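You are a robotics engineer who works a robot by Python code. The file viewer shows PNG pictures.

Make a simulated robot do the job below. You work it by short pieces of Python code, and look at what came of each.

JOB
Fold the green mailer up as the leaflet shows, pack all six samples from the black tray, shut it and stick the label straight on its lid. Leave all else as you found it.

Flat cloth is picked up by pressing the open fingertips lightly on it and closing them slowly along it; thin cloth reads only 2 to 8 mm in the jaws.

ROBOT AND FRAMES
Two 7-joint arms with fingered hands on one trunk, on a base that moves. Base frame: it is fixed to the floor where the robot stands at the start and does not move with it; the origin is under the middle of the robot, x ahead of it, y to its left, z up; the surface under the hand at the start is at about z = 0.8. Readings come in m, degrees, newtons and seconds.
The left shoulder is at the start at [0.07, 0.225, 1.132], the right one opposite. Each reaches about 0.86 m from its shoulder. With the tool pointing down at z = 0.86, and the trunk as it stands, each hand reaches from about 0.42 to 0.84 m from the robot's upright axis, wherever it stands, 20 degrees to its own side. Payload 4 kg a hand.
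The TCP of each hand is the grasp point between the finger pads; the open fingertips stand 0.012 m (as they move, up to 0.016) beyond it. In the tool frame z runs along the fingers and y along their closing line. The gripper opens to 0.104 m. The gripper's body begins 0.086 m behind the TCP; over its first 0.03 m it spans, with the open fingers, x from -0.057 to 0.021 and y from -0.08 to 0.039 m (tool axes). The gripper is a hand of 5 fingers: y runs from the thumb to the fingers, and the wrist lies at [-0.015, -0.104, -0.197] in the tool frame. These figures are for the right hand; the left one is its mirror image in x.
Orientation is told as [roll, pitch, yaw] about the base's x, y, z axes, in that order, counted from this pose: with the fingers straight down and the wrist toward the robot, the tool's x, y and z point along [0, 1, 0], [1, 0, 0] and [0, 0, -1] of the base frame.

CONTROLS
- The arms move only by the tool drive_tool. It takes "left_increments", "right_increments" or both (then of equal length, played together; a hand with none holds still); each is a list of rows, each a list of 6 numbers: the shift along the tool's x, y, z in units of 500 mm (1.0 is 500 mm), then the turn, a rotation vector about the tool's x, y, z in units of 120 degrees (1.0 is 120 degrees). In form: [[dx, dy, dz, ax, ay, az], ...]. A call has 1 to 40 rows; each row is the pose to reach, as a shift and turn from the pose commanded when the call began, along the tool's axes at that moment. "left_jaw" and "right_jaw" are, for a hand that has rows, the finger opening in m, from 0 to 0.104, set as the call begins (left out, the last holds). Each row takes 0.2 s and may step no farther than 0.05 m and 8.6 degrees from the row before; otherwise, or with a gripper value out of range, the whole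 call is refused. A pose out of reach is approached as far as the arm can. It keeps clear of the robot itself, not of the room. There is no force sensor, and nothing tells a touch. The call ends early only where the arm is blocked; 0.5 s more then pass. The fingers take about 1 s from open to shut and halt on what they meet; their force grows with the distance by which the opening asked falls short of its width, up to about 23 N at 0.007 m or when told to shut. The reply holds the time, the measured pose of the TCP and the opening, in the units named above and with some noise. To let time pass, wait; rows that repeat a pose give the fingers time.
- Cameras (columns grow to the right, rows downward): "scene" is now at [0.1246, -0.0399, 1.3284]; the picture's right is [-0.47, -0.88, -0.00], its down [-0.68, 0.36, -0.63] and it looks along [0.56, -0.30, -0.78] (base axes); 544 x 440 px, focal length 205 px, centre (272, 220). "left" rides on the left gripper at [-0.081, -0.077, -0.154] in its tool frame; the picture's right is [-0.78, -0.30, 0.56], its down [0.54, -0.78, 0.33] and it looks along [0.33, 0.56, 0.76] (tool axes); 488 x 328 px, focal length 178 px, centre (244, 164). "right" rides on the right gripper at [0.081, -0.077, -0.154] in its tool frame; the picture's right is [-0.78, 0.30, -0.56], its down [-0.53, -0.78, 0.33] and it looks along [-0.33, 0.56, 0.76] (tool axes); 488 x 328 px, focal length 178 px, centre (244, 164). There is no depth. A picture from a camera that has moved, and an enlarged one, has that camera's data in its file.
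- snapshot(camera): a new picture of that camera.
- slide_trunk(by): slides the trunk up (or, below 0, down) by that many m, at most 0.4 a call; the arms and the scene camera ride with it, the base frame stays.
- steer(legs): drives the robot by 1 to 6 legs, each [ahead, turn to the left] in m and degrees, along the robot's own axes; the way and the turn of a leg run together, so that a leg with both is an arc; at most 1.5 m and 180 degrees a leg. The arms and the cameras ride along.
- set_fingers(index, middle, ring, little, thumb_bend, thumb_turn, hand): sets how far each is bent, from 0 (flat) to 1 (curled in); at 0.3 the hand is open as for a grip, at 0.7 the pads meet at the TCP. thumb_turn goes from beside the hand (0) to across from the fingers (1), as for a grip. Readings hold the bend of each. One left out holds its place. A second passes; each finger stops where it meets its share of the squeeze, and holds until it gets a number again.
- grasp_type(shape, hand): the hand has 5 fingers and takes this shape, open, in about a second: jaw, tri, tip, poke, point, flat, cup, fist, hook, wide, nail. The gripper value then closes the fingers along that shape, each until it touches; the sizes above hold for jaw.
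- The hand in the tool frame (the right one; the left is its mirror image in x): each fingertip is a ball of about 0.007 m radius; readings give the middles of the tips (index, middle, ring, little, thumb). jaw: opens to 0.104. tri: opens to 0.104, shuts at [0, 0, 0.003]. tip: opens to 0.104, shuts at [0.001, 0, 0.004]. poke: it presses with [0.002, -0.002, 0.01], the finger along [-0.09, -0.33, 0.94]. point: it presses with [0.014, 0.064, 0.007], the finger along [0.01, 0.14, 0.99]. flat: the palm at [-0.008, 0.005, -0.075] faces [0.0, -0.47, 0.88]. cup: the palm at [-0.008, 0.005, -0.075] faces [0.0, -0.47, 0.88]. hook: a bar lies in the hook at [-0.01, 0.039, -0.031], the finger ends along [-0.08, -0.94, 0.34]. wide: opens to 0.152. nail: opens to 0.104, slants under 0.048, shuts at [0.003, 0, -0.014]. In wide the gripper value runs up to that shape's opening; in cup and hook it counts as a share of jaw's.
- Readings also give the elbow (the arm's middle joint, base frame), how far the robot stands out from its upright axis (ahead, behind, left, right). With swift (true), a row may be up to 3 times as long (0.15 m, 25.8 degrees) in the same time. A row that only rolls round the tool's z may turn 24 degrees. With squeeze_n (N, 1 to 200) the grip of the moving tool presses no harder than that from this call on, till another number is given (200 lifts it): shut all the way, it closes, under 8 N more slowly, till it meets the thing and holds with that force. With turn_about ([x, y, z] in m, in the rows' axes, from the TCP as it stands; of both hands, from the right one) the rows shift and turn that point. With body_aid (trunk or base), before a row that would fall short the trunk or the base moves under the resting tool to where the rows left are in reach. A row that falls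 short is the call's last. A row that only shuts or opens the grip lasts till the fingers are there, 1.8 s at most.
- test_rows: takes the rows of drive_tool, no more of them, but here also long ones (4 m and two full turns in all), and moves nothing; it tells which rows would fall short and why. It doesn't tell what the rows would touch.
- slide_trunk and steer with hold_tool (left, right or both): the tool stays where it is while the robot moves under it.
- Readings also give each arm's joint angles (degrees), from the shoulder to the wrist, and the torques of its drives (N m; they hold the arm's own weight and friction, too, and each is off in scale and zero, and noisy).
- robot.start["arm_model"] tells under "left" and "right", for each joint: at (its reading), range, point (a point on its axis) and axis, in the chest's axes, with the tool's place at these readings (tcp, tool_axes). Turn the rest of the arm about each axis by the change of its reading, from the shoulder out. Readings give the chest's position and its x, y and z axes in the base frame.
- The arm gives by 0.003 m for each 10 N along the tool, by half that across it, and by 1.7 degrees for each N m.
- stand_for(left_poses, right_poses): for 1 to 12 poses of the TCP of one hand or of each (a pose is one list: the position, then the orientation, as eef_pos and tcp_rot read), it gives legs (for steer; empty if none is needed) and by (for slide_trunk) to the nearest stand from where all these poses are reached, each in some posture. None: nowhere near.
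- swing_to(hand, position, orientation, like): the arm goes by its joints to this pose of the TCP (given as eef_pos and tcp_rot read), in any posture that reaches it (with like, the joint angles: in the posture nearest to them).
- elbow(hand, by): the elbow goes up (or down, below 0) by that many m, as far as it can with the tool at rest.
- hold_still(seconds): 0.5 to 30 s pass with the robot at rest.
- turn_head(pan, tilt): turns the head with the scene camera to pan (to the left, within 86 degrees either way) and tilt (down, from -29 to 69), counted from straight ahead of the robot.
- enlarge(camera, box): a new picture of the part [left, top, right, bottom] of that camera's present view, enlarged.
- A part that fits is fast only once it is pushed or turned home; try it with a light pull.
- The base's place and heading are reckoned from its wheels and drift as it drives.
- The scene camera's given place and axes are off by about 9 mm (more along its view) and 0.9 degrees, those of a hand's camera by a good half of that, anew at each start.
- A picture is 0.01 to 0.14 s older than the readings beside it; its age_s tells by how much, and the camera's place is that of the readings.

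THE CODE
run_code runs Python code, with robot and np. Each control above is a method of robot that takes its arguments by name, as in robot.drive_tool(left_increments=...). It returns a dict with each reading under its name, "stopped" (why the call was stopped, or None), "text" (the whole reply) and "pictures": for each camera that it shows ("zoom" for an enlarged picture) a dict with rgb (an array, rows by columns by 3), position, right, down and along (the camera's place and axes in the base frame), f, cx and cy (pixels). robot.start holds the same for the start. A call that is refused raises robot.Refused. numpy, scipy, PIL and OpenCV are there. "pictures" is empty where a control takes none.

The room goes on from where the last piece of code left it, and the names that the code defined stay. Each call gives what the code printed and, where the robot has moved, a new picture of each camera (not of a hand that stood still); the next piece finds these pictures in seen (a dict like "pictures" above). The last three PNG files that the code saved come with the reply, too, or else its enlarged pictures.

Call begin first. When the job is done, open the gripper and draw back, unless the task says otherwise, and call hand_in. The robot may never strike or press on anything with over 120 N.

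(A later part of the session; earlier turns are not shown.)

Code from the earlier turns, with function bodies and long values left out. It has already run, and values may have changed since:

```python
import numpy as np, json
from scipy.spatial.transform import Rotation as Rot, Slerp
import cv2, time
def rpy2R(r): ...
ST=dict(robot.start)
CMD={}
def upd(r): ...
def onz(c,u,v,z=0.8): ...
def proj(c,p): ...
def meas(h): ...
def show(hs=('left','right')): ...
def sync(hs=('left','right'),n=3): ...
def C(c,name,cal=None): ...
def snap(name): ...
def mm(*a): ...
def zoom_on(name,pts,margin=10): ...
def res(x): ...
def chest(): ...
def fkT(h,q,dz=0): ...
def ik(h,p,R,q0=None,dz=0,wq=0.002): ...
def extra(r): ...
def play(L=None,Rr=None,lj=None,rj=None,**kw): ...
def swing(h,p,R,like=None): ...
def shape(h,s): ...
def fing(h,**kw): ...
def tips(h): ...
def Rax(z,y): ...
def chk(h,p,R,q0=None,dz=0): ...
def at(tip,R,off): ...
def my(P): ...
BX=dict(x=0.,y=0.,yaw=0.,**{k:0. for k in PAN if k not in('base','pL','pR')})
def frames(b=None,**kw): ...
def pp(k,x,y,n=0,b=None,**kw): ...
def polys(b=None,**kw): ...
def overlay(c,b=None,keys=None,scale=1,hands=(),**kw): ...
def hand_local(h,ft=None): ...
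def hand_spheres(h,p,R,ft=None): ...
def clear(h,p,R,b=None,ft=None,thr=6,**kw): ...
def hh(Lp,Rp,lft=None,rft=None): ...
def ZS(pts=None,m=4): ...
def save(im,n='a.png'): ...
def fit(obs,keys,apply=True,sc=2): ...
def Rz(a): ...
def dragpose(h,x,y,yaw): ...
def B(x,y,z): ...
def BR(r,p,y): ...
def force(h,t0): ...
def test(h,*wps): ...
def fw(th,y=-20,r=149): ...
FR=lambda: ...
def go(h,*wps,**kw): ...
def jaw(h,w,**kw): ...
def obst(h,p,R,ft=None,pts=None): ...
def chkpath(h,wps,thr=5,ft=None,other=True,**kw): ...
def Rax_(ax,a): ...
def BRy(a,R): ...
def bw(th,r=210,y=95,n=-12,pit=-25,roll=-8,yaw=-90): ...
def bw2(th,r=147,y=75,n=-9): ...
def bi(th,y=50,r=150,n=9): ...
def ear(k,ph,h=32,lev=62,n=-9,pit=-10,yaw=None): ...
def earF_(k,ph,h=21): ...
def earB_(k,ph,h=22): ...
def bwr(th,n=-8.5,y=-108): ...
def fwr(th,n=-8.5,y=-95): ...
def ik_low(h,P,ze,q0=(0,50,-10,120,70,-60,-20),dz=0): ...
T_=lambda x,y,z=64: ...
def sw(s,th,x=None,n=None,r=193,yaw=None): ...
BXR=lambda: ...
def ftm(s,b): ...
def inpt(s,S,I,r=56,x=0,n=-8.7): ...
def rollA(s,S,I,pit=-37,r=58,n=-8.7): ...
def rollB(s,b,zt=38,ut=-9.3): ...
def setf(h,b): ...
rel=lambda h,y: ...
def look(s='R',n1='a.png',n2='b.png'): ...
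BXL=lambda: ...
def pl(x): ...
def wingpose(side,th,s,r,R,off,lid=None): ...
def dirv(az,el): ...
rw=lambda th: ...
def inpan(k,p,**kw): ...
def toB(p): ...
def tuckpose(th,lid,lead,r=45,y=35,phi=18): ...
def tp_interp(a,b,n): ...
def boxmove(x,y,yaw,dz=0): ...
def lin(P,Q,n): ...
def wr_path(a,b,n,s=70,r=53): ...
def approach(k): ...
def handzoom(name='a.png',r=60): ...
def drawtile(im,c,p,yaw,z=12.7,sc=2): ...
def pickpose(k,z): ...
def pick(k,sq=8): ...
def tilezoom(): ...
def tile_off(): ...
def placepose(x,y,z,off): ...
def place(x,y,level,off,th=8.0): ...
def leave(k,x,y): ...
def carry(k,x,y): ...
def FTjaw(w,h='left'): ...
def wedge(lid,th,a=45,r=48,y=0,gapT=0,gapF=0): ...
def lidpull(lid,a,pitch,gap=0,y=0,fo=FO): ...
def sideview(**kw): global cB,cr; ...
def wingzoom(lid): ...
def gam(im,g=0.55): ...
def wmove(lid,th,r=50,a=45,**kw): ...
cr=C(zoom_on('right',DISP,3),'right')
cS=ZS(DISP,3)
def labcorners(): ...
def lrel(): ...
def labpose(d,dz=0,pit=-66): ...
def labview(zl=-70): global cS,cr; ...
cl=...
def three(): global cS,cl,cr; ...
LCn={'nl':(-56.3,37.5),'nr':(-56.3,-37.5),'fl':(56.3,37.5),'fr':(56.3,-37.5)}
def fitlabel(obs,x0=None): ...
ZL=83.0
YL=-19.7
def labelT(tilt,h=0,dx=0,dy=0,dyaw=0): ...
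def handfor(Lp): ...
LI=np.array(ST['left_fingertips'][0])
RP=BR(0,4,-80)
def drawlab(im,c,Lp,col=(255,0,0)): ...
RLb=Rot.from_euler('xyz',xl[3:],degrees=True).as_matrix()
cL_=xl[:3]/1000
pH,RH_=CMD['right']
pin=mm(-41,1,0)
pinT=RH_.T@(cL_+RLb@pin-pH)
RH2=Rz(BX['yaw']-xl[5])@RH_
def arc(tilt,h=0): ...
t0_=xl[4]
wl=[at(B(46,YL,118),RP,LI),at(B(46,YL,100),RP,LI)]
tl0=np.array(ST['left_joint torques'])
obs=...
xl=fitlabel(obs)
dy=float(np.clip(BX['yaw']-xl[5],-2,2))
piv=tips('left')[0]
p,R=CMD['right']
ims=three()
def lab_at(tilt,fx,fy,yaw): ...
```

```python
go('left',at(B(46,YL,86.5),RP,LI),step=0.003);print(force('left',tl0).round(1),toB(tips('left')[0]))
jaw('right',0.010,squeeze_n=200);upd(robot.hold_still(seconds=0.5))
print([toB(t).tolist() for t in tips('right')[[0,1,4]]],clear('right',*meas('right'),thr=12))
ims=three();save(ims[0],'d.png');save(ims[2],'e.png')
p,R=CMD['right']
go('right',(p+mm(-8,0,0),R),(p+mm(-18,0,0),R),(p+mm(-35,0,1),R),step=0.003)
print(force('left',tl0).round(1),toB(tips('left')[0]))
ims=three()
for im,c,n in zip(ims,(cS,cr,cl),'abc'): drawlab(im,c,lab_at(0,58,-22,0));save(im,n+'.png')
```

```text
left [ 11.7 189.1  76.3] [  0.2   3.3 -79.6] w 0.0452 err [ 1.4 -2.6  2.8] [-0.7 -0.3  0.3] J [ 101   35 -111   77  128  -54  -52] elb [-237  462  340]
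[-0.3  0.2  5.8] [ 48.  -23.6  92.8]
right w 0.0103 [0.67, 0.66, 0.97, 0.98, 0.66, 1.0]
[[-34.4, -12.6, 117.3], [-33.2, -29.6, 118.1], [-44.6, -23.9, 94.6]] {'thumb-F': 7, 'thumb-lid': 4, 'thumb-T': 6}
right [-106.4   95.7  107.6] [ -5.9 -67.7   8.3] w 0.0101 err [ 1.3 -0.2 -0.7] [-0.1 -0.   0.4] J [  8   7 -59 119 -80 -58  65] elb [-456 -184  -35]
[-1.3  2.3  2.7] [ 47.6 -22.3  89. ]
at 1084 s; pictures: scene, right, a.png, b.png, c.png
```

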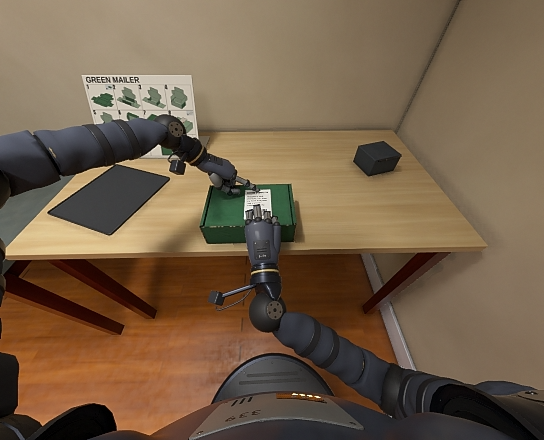

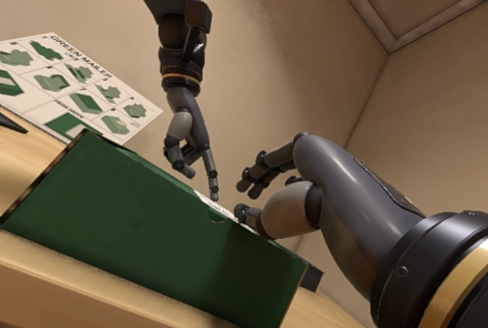

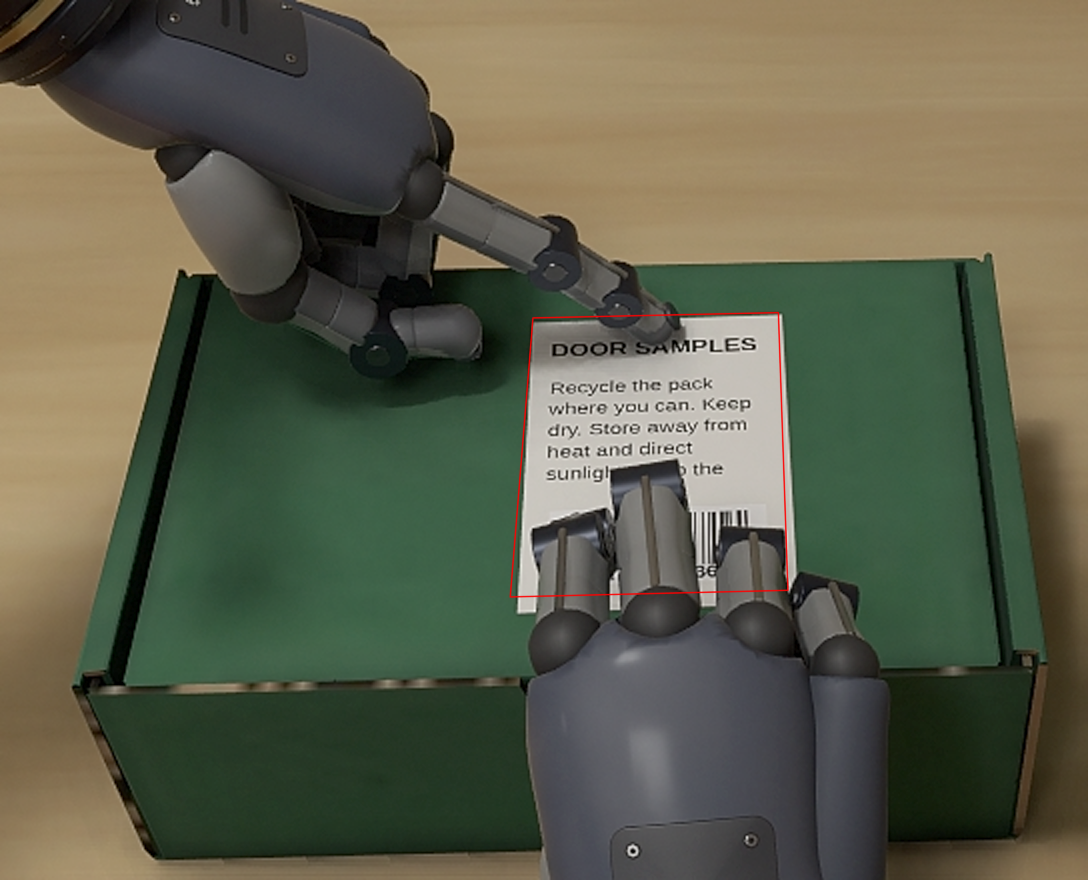

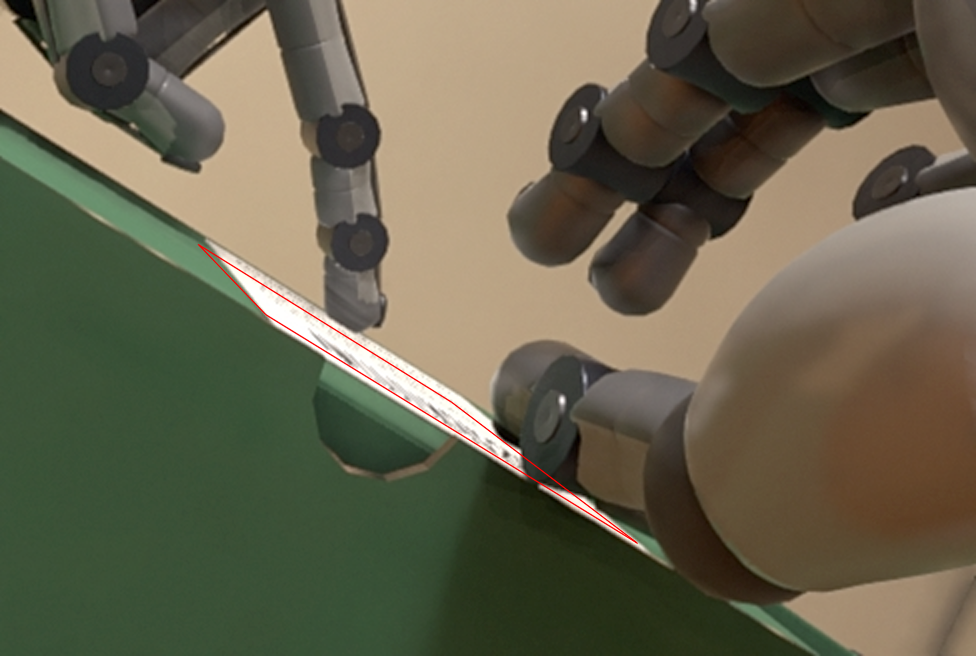

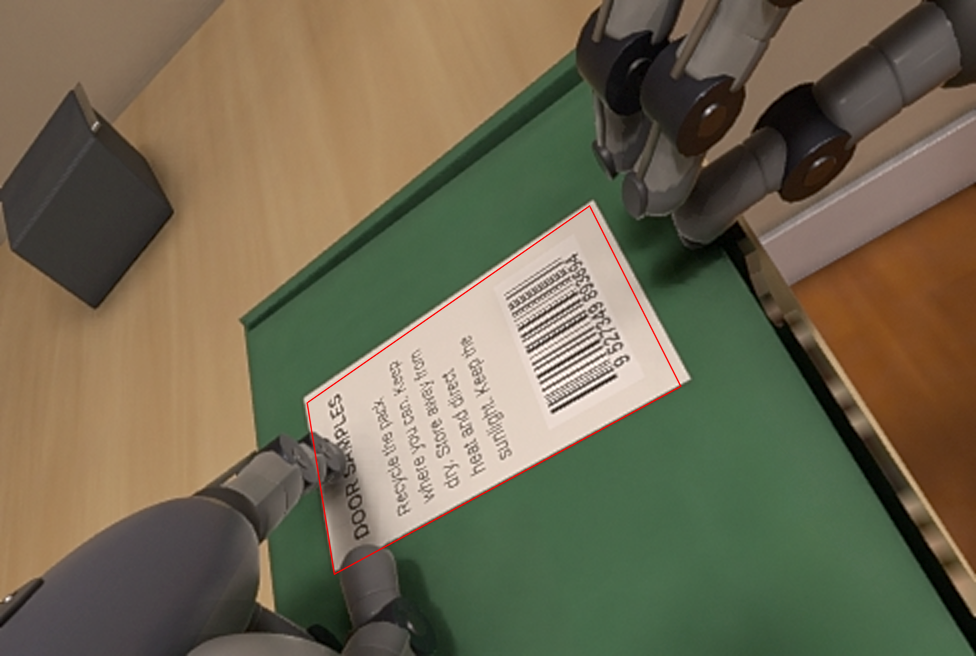

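```python
p,R=CMD['right']
wps=[(p+mm(-15,-10,25),R),(mm(-100,-60,170),rpy2R([0,-60,10])),(mm(-60,-170,170),rpy2R([0,-55,20]))]
chkpath('right',wps,thr=15);go('right',*wps,step=0.02)
go('left',at(B(46,YL,100),RP,LI),at(B(46,70,140),RP,LI),step=0.01)
def toplook():
    global cS
    cS=ZS([B(a,b,83) for a in(-90,90) for b in (-130,130)],2)
    xr=(0.07,-0.13);im=cv2.resize(cS['rgb'],None,fx=1,fy=1)
    xs=np.linspace(100,-100,801);ys=np.linspace(140,-140,1121);G=np.array([[proj(cS,B(x,y,83)) for y in(140,-140)] for x in(100,-100)],'f4').reshape(4,2)
    Hm=cv2.getPerspectiveTransform(G-0.5,np.float32([(0,0),(1120,0),(0,800),(1120,800)]));top=cv2.warpPerspective(cS['rgb'],Hm,(1121,801),flags=cv2.INTER_CUBIC)
    m=((top[...,0].astype(int)>110)&(top[...,2].astype(int)>0.78*top[...,0].astype(int))&(top[...,1].astype(int)<1.15*top[...,0].astype(int))).astype(np.uint8);m[:100]=0;m[700:]=0;m[:,:300]=0;m[:,950:]=0
    cn=max(cv2.findContours(cv2.morphologyEx(m,cv2.MORPH_CLOSE,np.ones((5,5))),cv2.RETR_EXTERNAL,cv2.CHAIN_APPROX_NONE)[0],key=cv2.contourArea)[:,0].astype(float)
    x0,y0=cn.min(0);x1,y1=cn.max(0);out={}
    for nm,sel,ax in (('left',(cn[:,0]<x0+20)&(cn[:,1]>y0+30)&(cn[:,1]<y1-30),1),('right',(cn[:,0]>x1-20)&(cn[:,1]>y0+30)&(cn[:,1]<y1-30),1),('far',(cn[:,1]<y0+20)&(cn[:,0]>x0+30)&(cn[:,0]<x1-30),0),('near',(cn[:,1]>y1-20)&(cn[:,0]>x0+30)&(cn[:,0]<x1-30),0)):
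        k=np.polyfit(cn[sel,ax],cn[sel,1-ax],1)[0];out[nm]=round(float(np.degrees(np.arctan(k))*(1 if ax else -1)),2)
    print('centre',(100-(y0+y1)/8).round(1),(140-(x0+x1)/8).round(1),'size',(y1-y0)/4,(x1-x0)/4,'edge angles',out)
    g=gam(top,0.8)
    for y in(117,-117): cv2.line(g,(int((140-y)*4),0),(int((140-y)*4),800),(255,255,0),1)
    for x in(81,-81): cv2.line(g,(0,int((100-x)*4)),(1120,int((100-x)*4)),(255,255,0),1)
    save(g,'a.png')
toplook()
```

```text
path {'thumb-F': 13} other hand (105, 'idx', 'idx') printer (278, 'mid') test row 8, 9 (row 8: joint 4 at its end (1 is at the shoulder); short by 0.017 m and 1.0 degrees; another posture of the arm reaches the last pose; with body_aid the robot looks for a place from which the rows are in reach)
TEST row 8, 9 (row 8: joint 4 at its end (1 is at the shoulder); short by 0.017 m and 1.0 degrees; another posture of the arm reaches the last pose; with body_aid the robot looks for a place from which the rows are in reach)
Traceback (most recent call last):
  File "code190", line 3, in <module>
    chkpath('right',wps,thr=15);go('right',*wps,step=0.02)
                                ~~^^^^^^^^^^^^^^^^^^^^^^^^
  File "code28", line 4, in go
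    if s: print('TEST',s); raise RuntimeError('would fall short')
                           ^^^^^^^^^^^^^^^^^^^^^^^^^^^^^^^^^^^^^^
RuntimeError: would fall short
at 1084 s; pictures: scene
```

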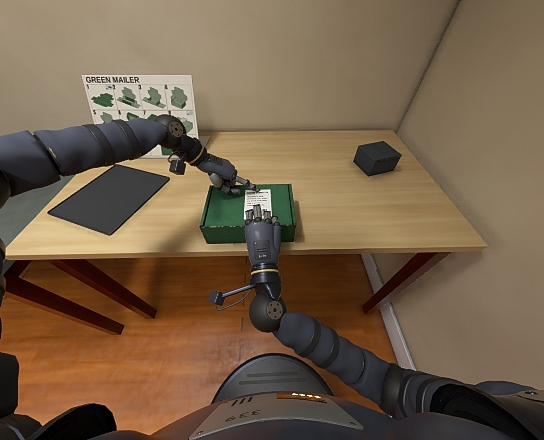

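```python
p,R=CMD['right']
wps=[(p+mm(-5,-5,30),R),(mm(-60,30,165),rpy2R([0,-62,8])),(mm(10,-100,175),rpy2R([0,-50,15]))]
chkpath('right',wps,thr=15);go('right',*wps,step=0.02)
go('left',at(B(46,YL,100),RP,LI),at(B(46,70,140),RP,LI),step=0.01)
def toplook():
    global cS
    cS=ZS([B(a,b,83) for a in(-90,90) for b in (-130,130)],2)
    G=np.array([[proj(cS,B(x,y,83)) for y in(140,-140)] for x in(100,-100)],'f4').reshape(4,2)
    Hm=cv2.getPerspectiveTransform(G-0.5,np.float32([(0,0),(1120,0),(0,800),(1120,800)]));top=cv2.warpPerspective(cS['rgb'],Hm,(1121,801),flags=cv2.INTER_CUBIC)
    g=gam(top,0.8)
    for y in(117,-117): cv2.line(g,(int((140-y)*4),0),(int((140-y)*4),800),(255,255,0),1)
    for x in(81,-81): cv2.line(g,(0,int((100-x)*4)),(1120,int((100-x)*4)),(255,255,0),1)
    save(g,'a.png')
    m=((top[...,0].astype(int)>90)&(top[...,2].astype(int)>0.7*top[...,0].astype(int))&(top[...,1].astype(int)<1.15*top[...,0].astype(int))).astype(np.uint8);m[:100]=0;m[700:]=0;m[:,:300]=0;m[:,950:]=0
    cn=max(cv2.findContours(cv2.morphologyEx(m,cv2.MORPH_CLOSE,np.ones((5,5))),cv2.RETR_EXTERNAL,cv2.CHAIN_APPROX_NONE)[0],key=cv2.contourArea)[:,0].astype(float)
    x0,y0=cn.min(0);x1,y1=cn.max(0);out={}
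    for nm,sel,ax in (('left',(cn[:,0]<x0+20)&(cn[:,1]>y0+30)&(cn[:,1]<y1-30),1),('right',(cn[:,0]>x1-20)&(cn[:,1]>y0+30)&(cn[:,1]<y1-30),1),('far',(cn[:,1]<y0+20)&(cn[:,0]>x0+30)&(cn[:,0]<x1-30),0),('near',(cn[:,1]>y1-20)&(cn[:,0]>x0+30)&(cn[:,0]<x1-30),0)):
        k=np.polyfit(cn[sel,ax],cn[sel,1-ax],1)[0];out[nm]=round(float(np.degrees(np.arctan(k))*(1 if ax else -1)),2)
    print('centre',(100-(y0+y1)/8).round(1),(140-(x0+x1)/8).round(1),'size',(y1-y0)/4,(x1-x0)/4,'edge angles',out)
toplook()
```

```text
path {'thumb-F': 15} other hand (99, 'idx', 'idx') printer (279, 'lit') test None
right [  11.3 -101.3  175.8] [ -0.3 -49.8  15.4] w 0.0101 err [ 1.3 -1.3  0.8] [-0.2  0.1  0.2] J [ 28  44 -29 127   5 -48  46] elb [-376 -386   83]
left [ 12.  282.3 127.4] [  0.3   4.1 -79.7] w 0.0447 err [1.9 0.9 0.4] [ 0.2 -0.3  0.2] J [ 106   44 -108   75  130  -66  -58] elb [-272  502  351]
centre -2.1 -23.4 size 118.25 77.75 edge angles {'left': 1.12, 'right': 0.85, 'far': 0.82, 'near': 0.92}
at 1090 s; pictures: scene, right, left, a.png
```

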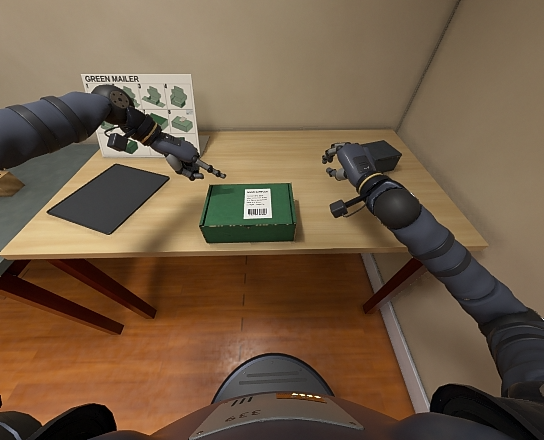

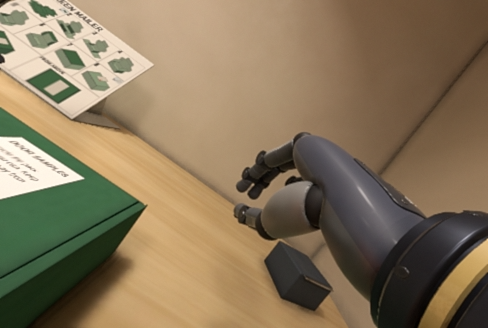

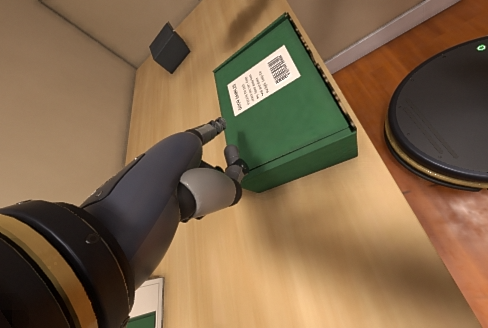

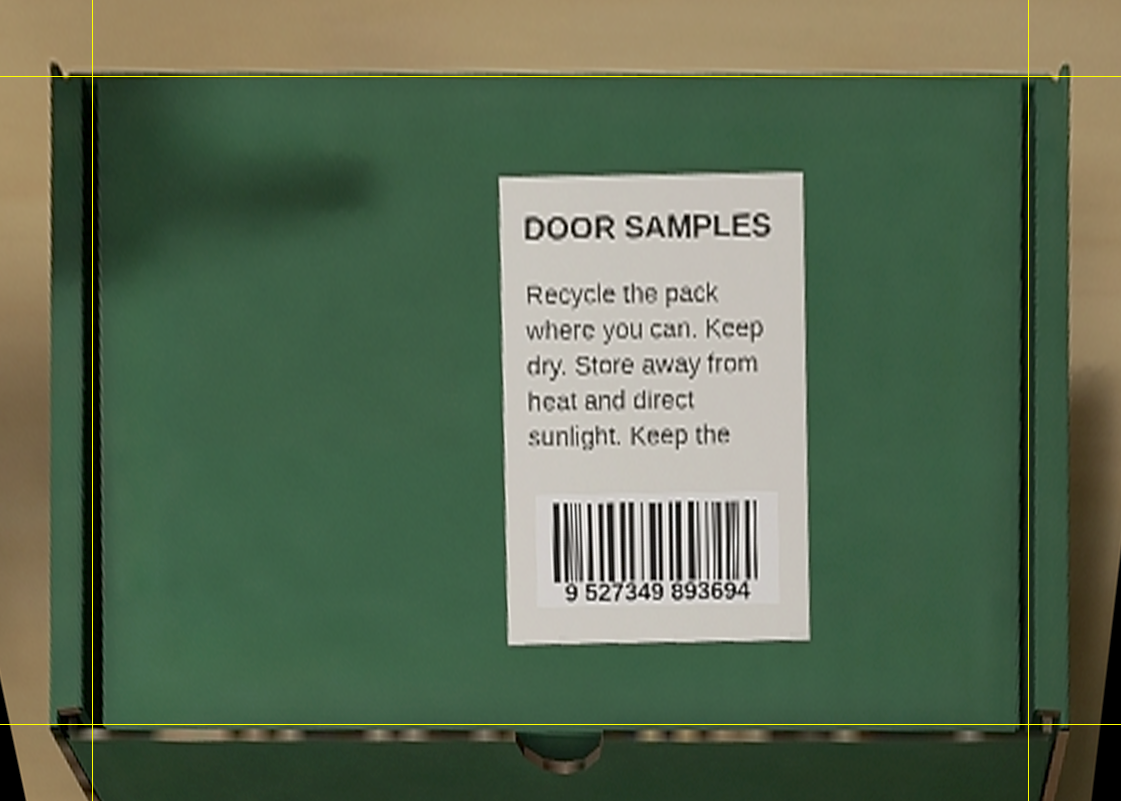

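```python
RP2=BR(0,14,-80)
PTS=[(-2,-23),(42,-23),(42,3),(42,-49),(20,-36),(20,-10),(-2,3),(-2,-50),(-24,-37),(-24,-11),(-47,-24),(-47,2),(-47,-50)]
print(test('left',*[at(B(x,y,z),RP2,LI) for x,y in PTS[:4]+PTS[-2:] for z in(105,)]))
go('left',at(B(0,-20,125),RP2,LI));sync(('left',),2)
import io,contextlib
def press(x,y,zs=(88,84,81,79),fmax=8):
    with contextlib.redirect_stdout(io.StringIO()):
        go('left',at(B(x,y,104),RP2,LI),at(B(x,y,97),RP2,LI),step=0.02);upd(robot.hold_still(seconds=0.5));t=np.array(ST['left_joint torques'])
        for z in zs:
            go('left',at(B(x,y,z),RP2,LI),step=0.005);F_=force('left',t)
            if F_[2]>fmax: break
        upd(robot.hold_still(seconds=0.8));F_=force('left',t);tp=toB(tips('left')[0])
        go('left',at(B(x,y,104),RP2,LI),step=0.008)
    print((x,y),z,F_.round(1),tp)
press(*PTS[0]);press(*PTS[1])
go('left',at(B(46,70,140),RP2,LI));toplook()
```

```text
None
left [-35.1 189.2 128.8] [  0.4  13.9 -79.7] w 0.0447 err [ 0.8 -2.9  0.3] [-0.  -0.4  0.1] J [ 112   34 -114   88  122  -61  -37] elb [-250  460  390]
(-2, -23) 79 [ 0.8 -1.2  7. ] [ -1.2 -26.6  88.6]
(42, -23) 79 [-0.8 -0.3 10.1] [ 41.8 -25.9  88.8]
left [  9.6 285.7 142.2] [ -0.1  14.  -79.8] w 0.0447 err [-0.3  3.5 -1.3] [-0.   0.1  0.1] J [ 110   39 -113   74  126  -71  -53] elb [-261  482  376]
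centre -2.1 -23.6 size 118.25 77.75 edge angles {'left': 1.13, 'right': 0.82, 'far': 0.91, 'near': 0.92}
at 1106 s; pictures: scene, left, a.png
```

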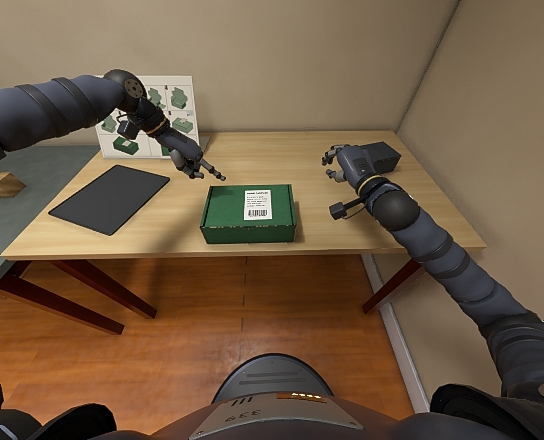

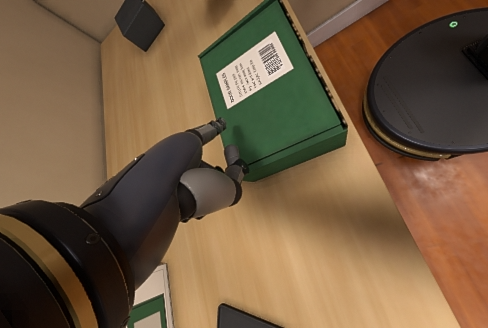

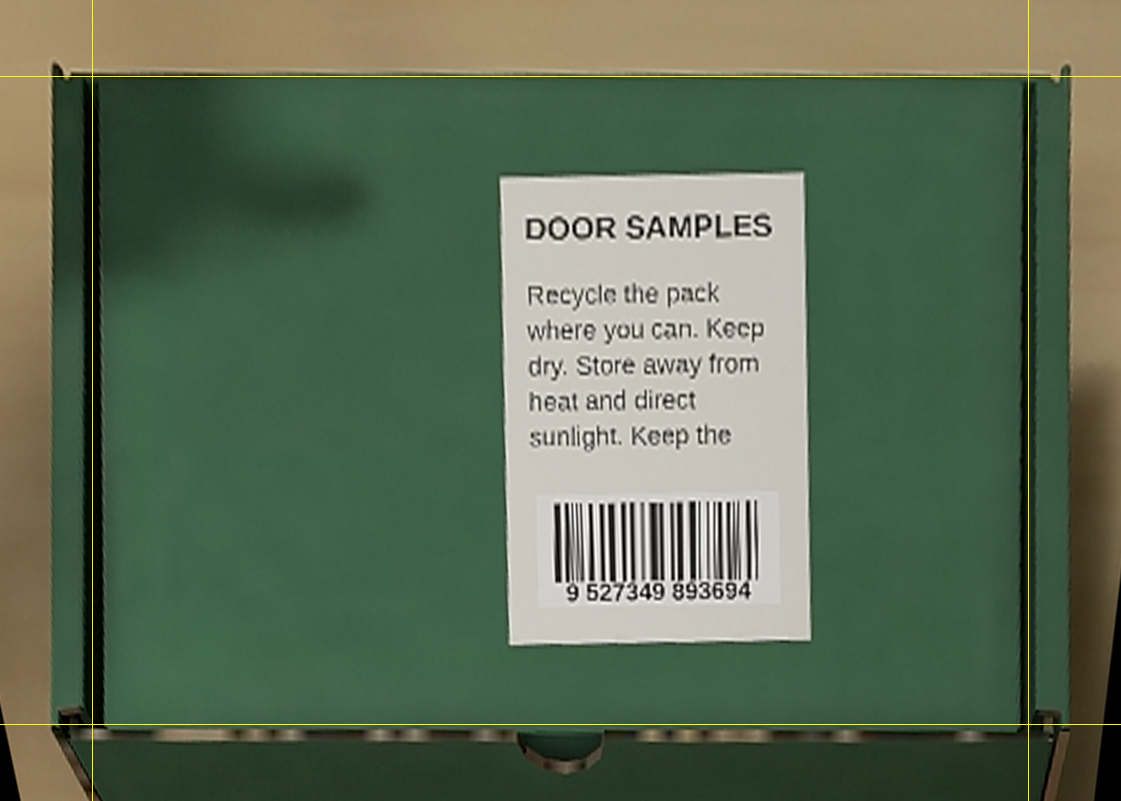

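```python
go('left',at(B(42,10,115),RP2,LI))
for x,y in [(46,4),(46,-51),(22,-45),(22,-2),(20,-23),(-2,4),(-2,-51),(-2,-23),(-26,-45),(-26,-2),(-26,-23),(-49,4),(-49,-24),(-49,-51)]:
    press(x,y+3,zs=(86,81,79,77,75),fmax=9)
go('left',at(B(0,70,140),RP2,LI),at(B(20,150,150),RP2,LI));toplook()
```

```text
left [  4.1 221.7 116.5] [ -0.2  14.2 -79.8] w 0.0447 err [-1.9 -0.5 -2. ] [0.2 0.2 0.2] J [ 109   33 -113   77  125  -65  -46] elb [-243  453  373]
(46, 7) 77 [-2.7 -0.2 10.9] [46.   0.9 88.3]
(46, -48) 75 [ 0.7 -4.5 10. ] [ 45.7 -54.4  88.7]
(22, -42) 77 [-0.6  2.2  4.8] [ 20.5 -50.6  88.5]
(22, 1) 79 [-0.3 -0.2 10.5] [23.3 -0.3 88.5]
(20, -20) 75 [-0.4 -1.4 11.3] [ 19.4 -26.4  89. ]
(-2, 7) 77 [0.  3.  6.7] [-0.5  4.4 86.8]
(-2, -48) 75 [-0.8 -2.3  8.5] [ -1.9 -56.2  86. ]
(-2, -20) 79 [ 0.  -0.8  7.4] [ -1.6 -24.6  87.6]
(-26, -42) 79 [-0.5  1.4 10.2] [-25.8 -43.3  87.4]
(-26, 1) 75 [-1.   1.2 10.4] [-26.   -0.2  86.8]
(-26, -20) 75 [ 1.6 -3.6  8.2] [-23.9 -27.   85.9]
(-49, 7) 75 [0.2 0.7 3.9] [-48.7  -2.   86. ]
(-49, -21) 77 [ 0.4 -0.1 10.1] [-48.2 -22.8  84.3]
(-49, -48) 77 [-1.4  1.5  7.9] [-48.4 -52.5  86.6]
left [-18.1 361.6 154.3] [ -0.1  14.  -79.8] w 0.0443 err [-1.9 -0.6  0.8] [-0.   0.1  0.1] J [ 113   49 -113   77  125  -76  -59] elb [-302  527  375]
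centre -2.0 -23.5 size 118.0 77.5 edge angles {'left': 1.14, 'right': 0.82, 'far': 0.86, 'near': 0.97}
at 1206 s; pictures: scene, left, a.png
```

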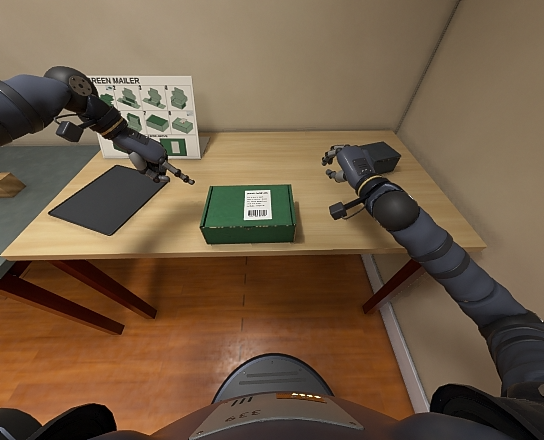

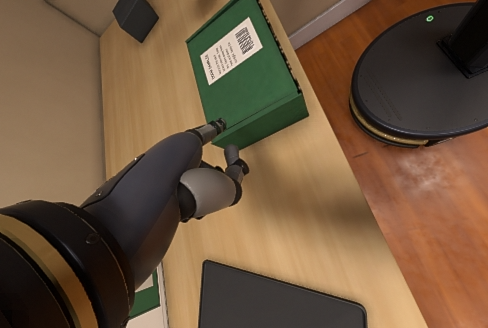

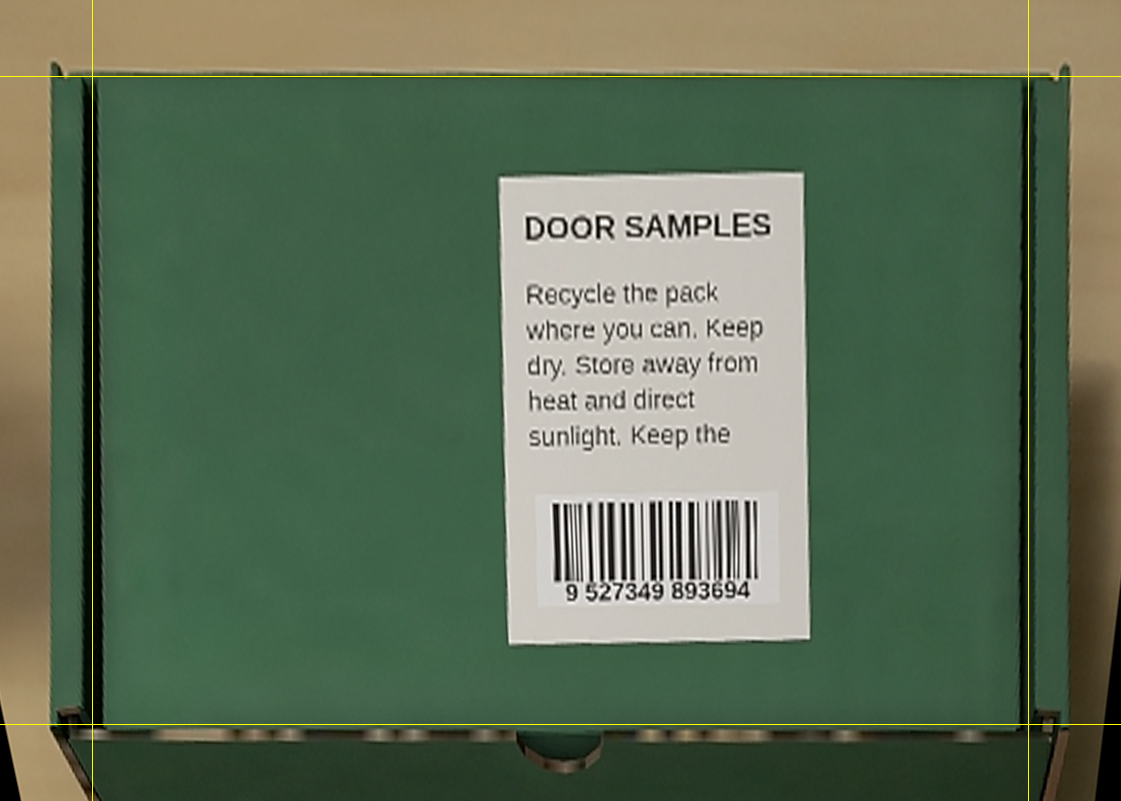

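```python
go('left',at(B(-30,40,125),RP2,LI));press(-50,10,zs=(86,81,79,77),fmax=8)
go('left',at(B(0,70,140),RP2,LI),at(B(0,170,170),RP2,LI))
shape('left','jaw');jaw('left',0.08)
shape('right','jaw');jaw('right',0.08)
P=(B(-10,-200,95),rpy2R([0,-55,35]));chkpath('right',[P],thr=20);go('right',P)
upd(robot.hold_still(seconds=8))
pts=[B(a,b,z) for a in(-90,90) for b in (-130,130) for z in (0,90)]
cr=C(zoom_on('right',pts,4),'right');save(gam(cv2.resize(cr['rgb'],None,fx=2,fy=2,interpolation=cv2.INTER_CUBIC),0.7),'b.png')
cl=C(zoom_on('left',pts,4),'left');save(gam(cv2.resize(cl['rgb'],None,fx=2,fy=2,interpolation=cv2.INTER_CUBIC),0.7),'c.png')
cS=ZS(pts);save(gam(cv2.resize(cS['rgb'],None,fx=2,fy=2,interpolation=cv2.INTER_CUBIC),0.7),'a.png')
```

```text
left [-68.4 251.9 128.6] [ -0.1  14.3 -79.8] w 0.0445 err [-2.4 -0.1  0.1] [0.3 0.1 0.1] J [ 116   45 -116   96  121  -63  -39] elb [-295  510  390]
(-50, 10) 77 [ 0.4 -3.5  7.5] [-49.3   2.4  86.8]
left [-38.3 382.6 173.7] [  0.   14.  -79.8] w 0.0444 err [-2.   0.4  0.2] [ 0.  -0.   0.1] J [ 116   53 -114   80  125  -79  -59] elb [-324  542  378]
left w 0.0808 [0.39, 0.39, 0.39, 0.39, 0.38, 0.99]
right w 0.0774 [0.4, 0.4, 0.39, 0.39, 0.4, 0.99]
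path {} other hand (372, 'idx', 'idx') printer (271, 'lit') test None
right [-39.5 -83.8  95.9] [ -0.7 -54.8  35.6] w 0.078 err [ 0.2 -1.   0.9] [-0.4 -0.1  0. ] J [ 11  52 -28 122   5 -10  46] elb [-450 -419   87]
at 1230 s; pictures: scene, right, left, b.png, c.png, a.png
```

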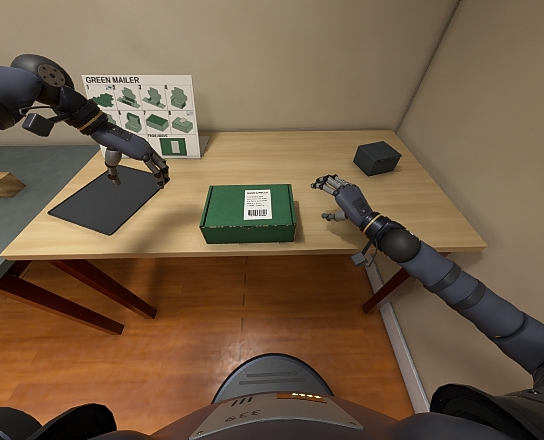

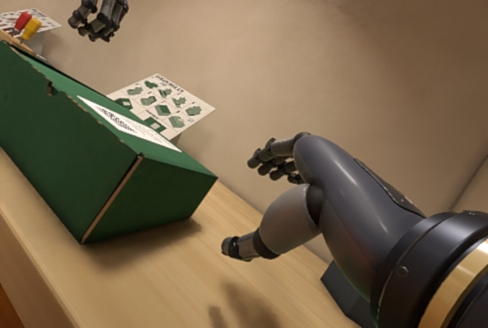

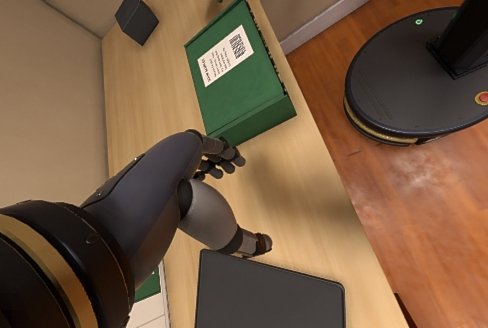

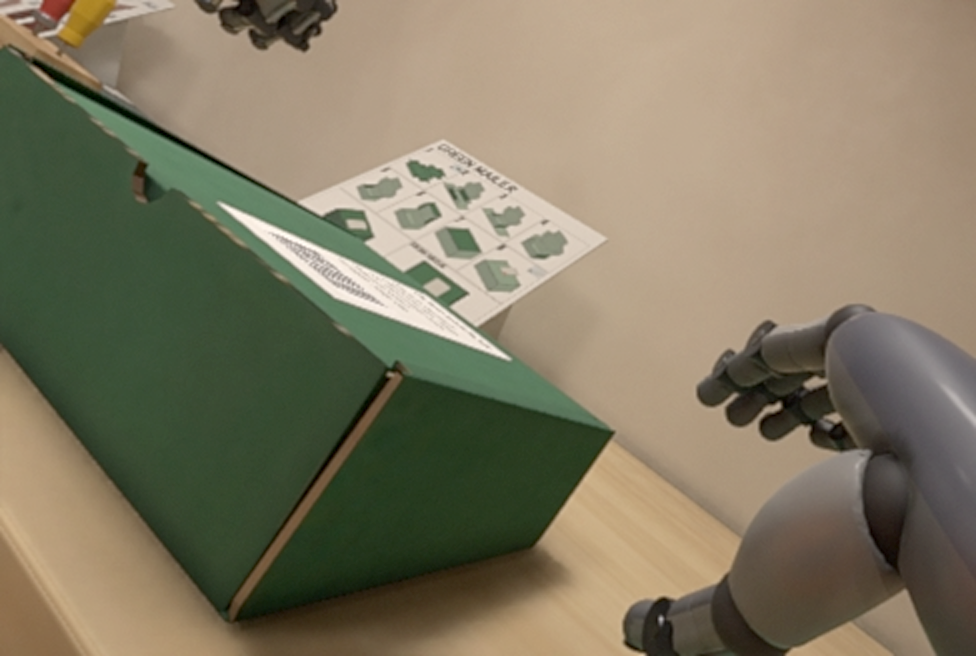

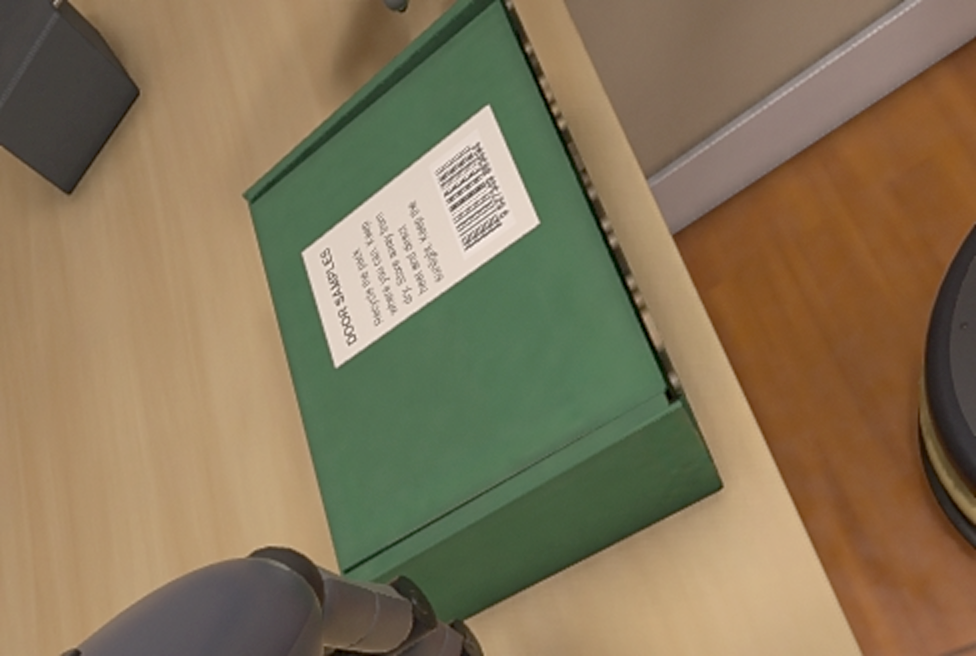

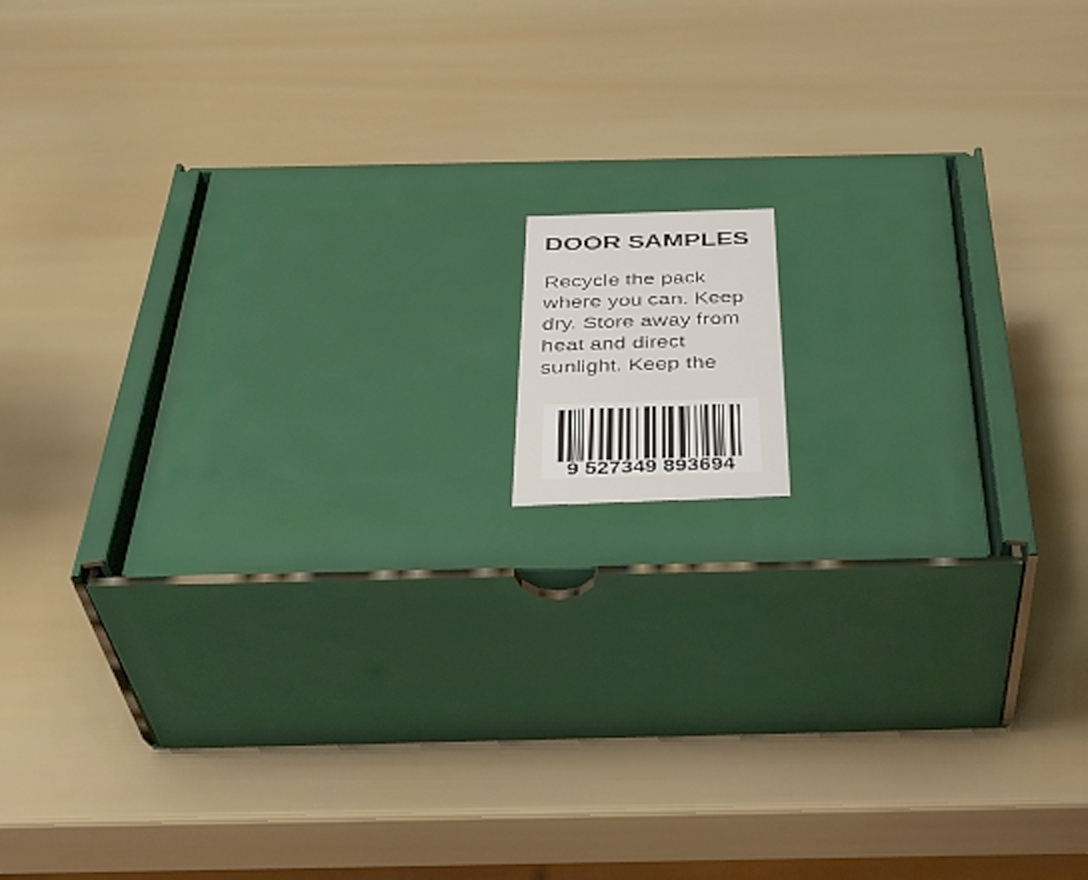

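```python
go('right',(mm(-30,-150,150),rpy2R([0,-45,30])))
r=upd(robot.slide_trunk(by=0.16));extra(r)
upd(robot.hold_still(seconds=5));show()
c=C(snap('scene'),'scene');im=cv2.resize(c['rgb'],None,fx=2.5,fy=2.5,interpolation=cv2.INTER_CUBIC)
for p in [mm(182,434,8),mm(-83,536,8),mm(13,783,8),mm(279,683,8),mm(189,-324,0),mm(288,-293,0)]: cv2.circle(im,tuple(int(v) for v in proj(c,p)*2.5),3,(255,0,0),-1)
save(im,'b.png');toplook()
```

```text
right [ -27.5 -149.4  149.3] [ -0.  -44.8  30.1] w 0.078 err [ 2.5  0.6 -0.7] [-0.1  0.2  0.1] J [ 28  72 -35 125  25 -19  49] elb [-436 -475  198]
left [-36.4 384.1 332.9] [ -0.1  14.1 -79.8] w 0.0782 err [-1.000e-01  1.900e+00  1.594e+02] [0.1 0.1 0.1] J [ 118   53 -115   80  126  -78  -59] elb [-326  541  542]
right [ -27.5 -149.4  310.7] [ -0.  -44.8  30.1] w 0.078 err [  2.5   0.6 160.7] [-0.1  0.2  0.1] J [ 29  72 -36 125  24 -19  51] elb [-438 -472  364]
centre -1.4 -23.4 size 117.25 77.75 edge angles {'left': 1.08, 'right': 0.84, 'far': 0.94, 'near': 0.99}
at 1239 s; pictures: scene, right, left, b.png, a.png
```

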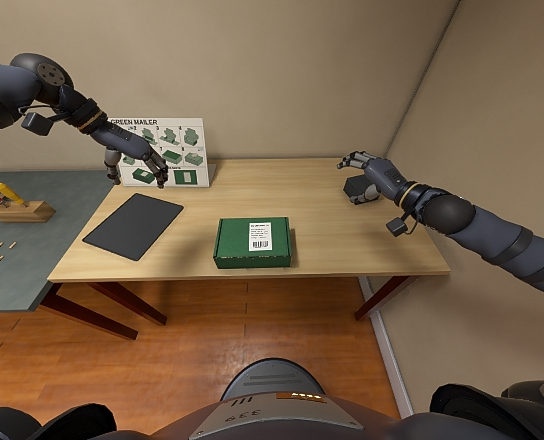

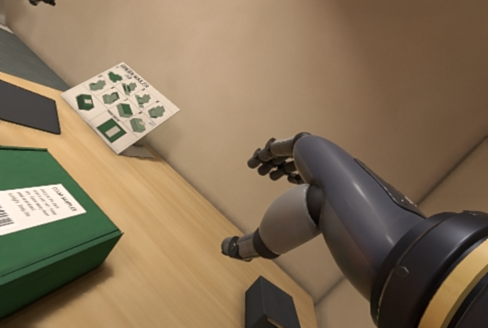

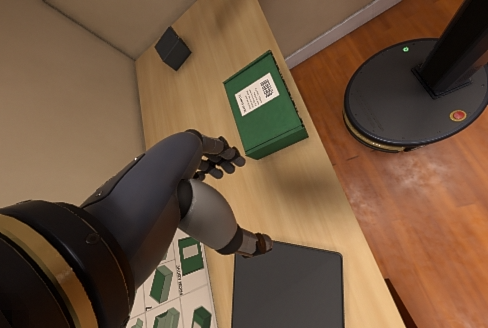

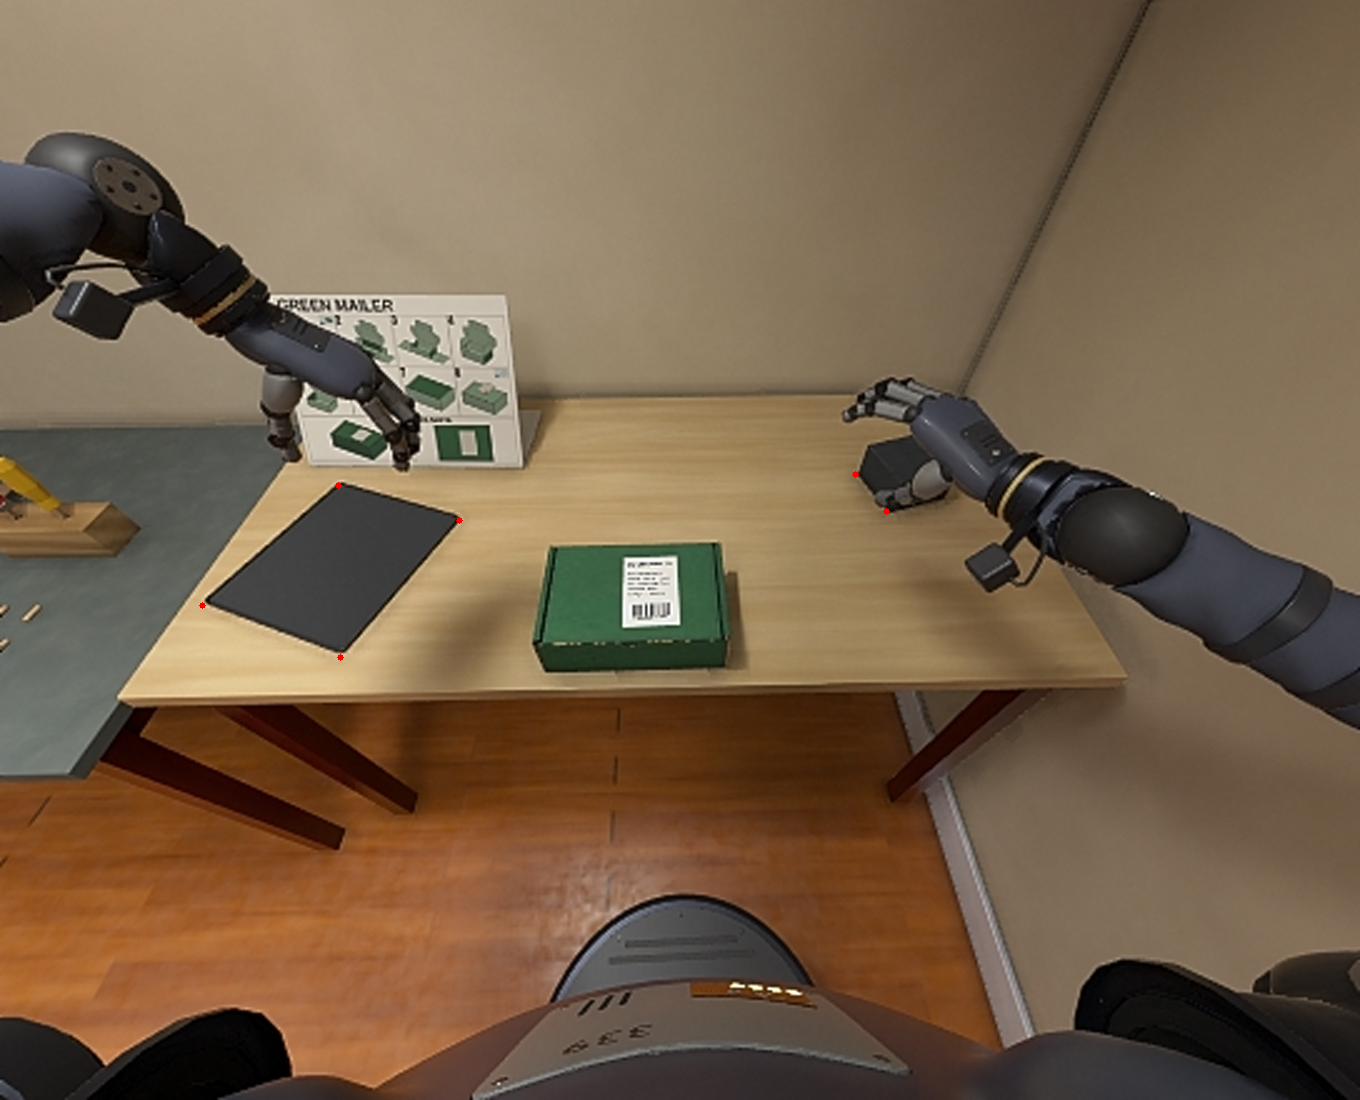

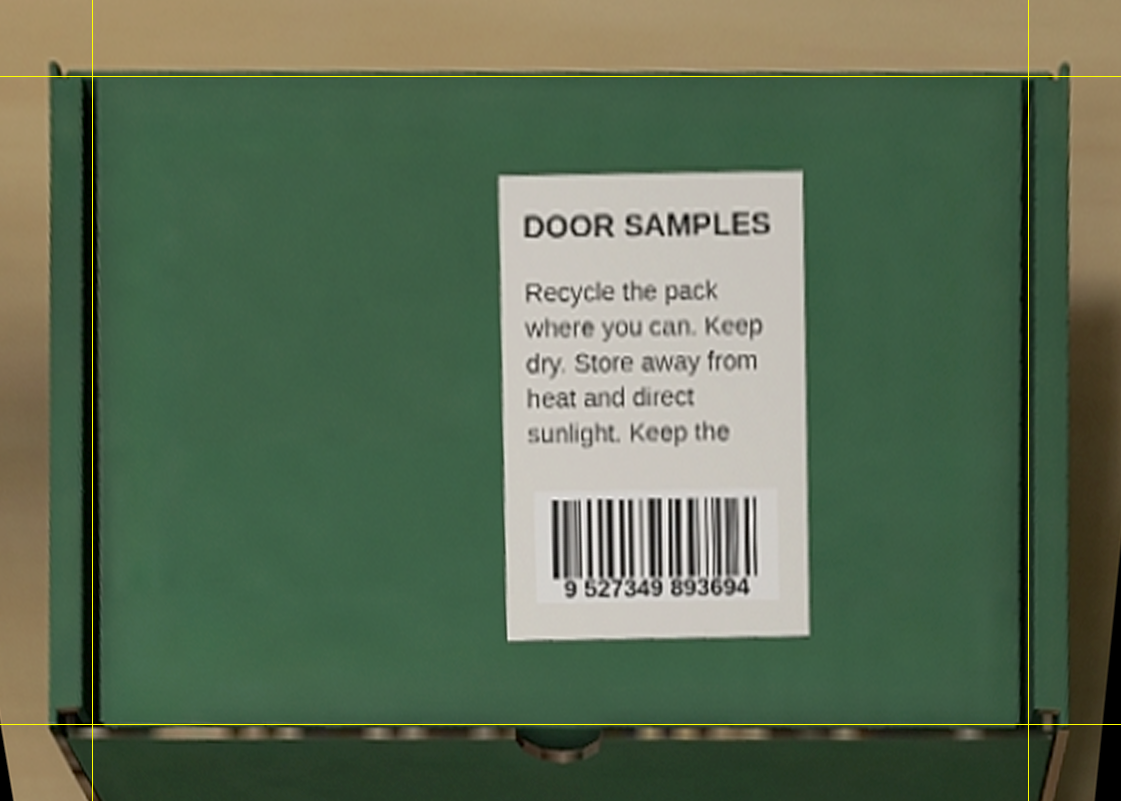

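```python
from PIL import Image
r = robot.snapshot(camera="scene")
im = Image.fromarray(r["pictures"]["scene"]["rgb"]).resize((1088,880), Image.LANCZOS)
im.save("final_scene.png")
print(r["text"][:1500])
```

```text
taken
at 1239 s; pictures: final_scene.png
```

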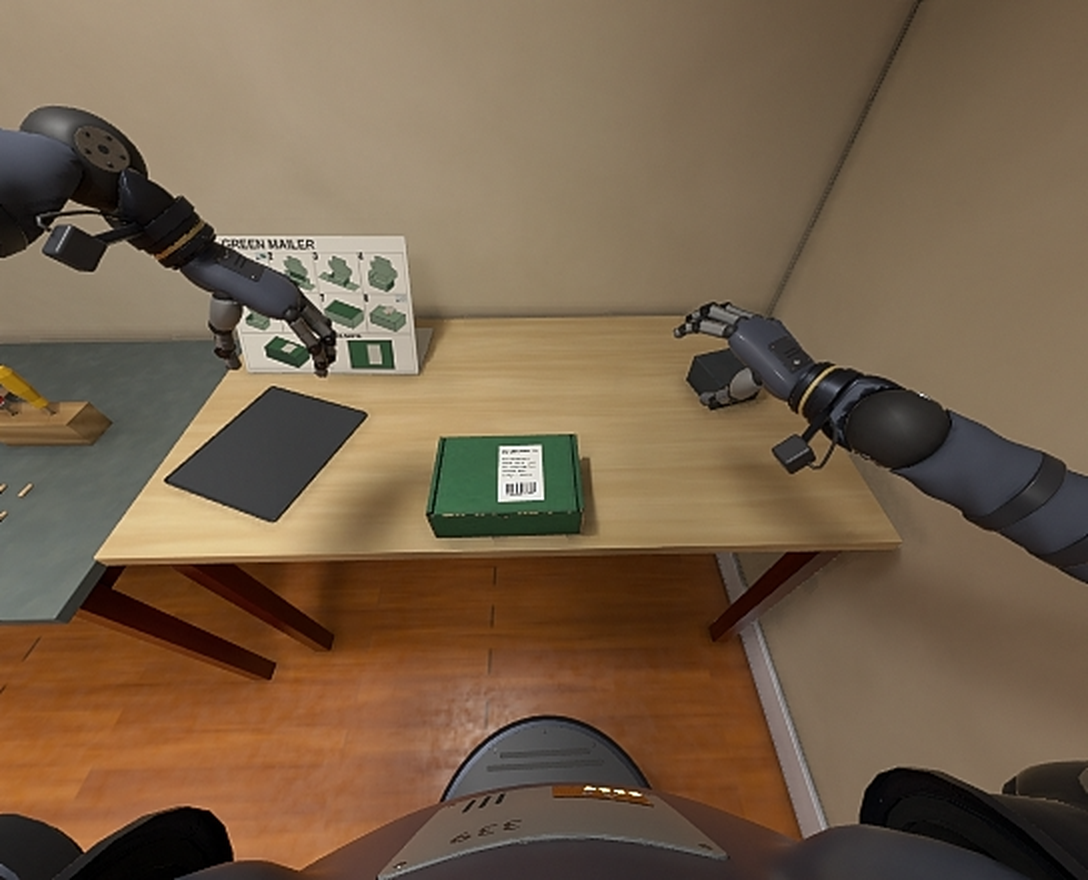

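Request:
hand_in()

```text
Handed in.
```

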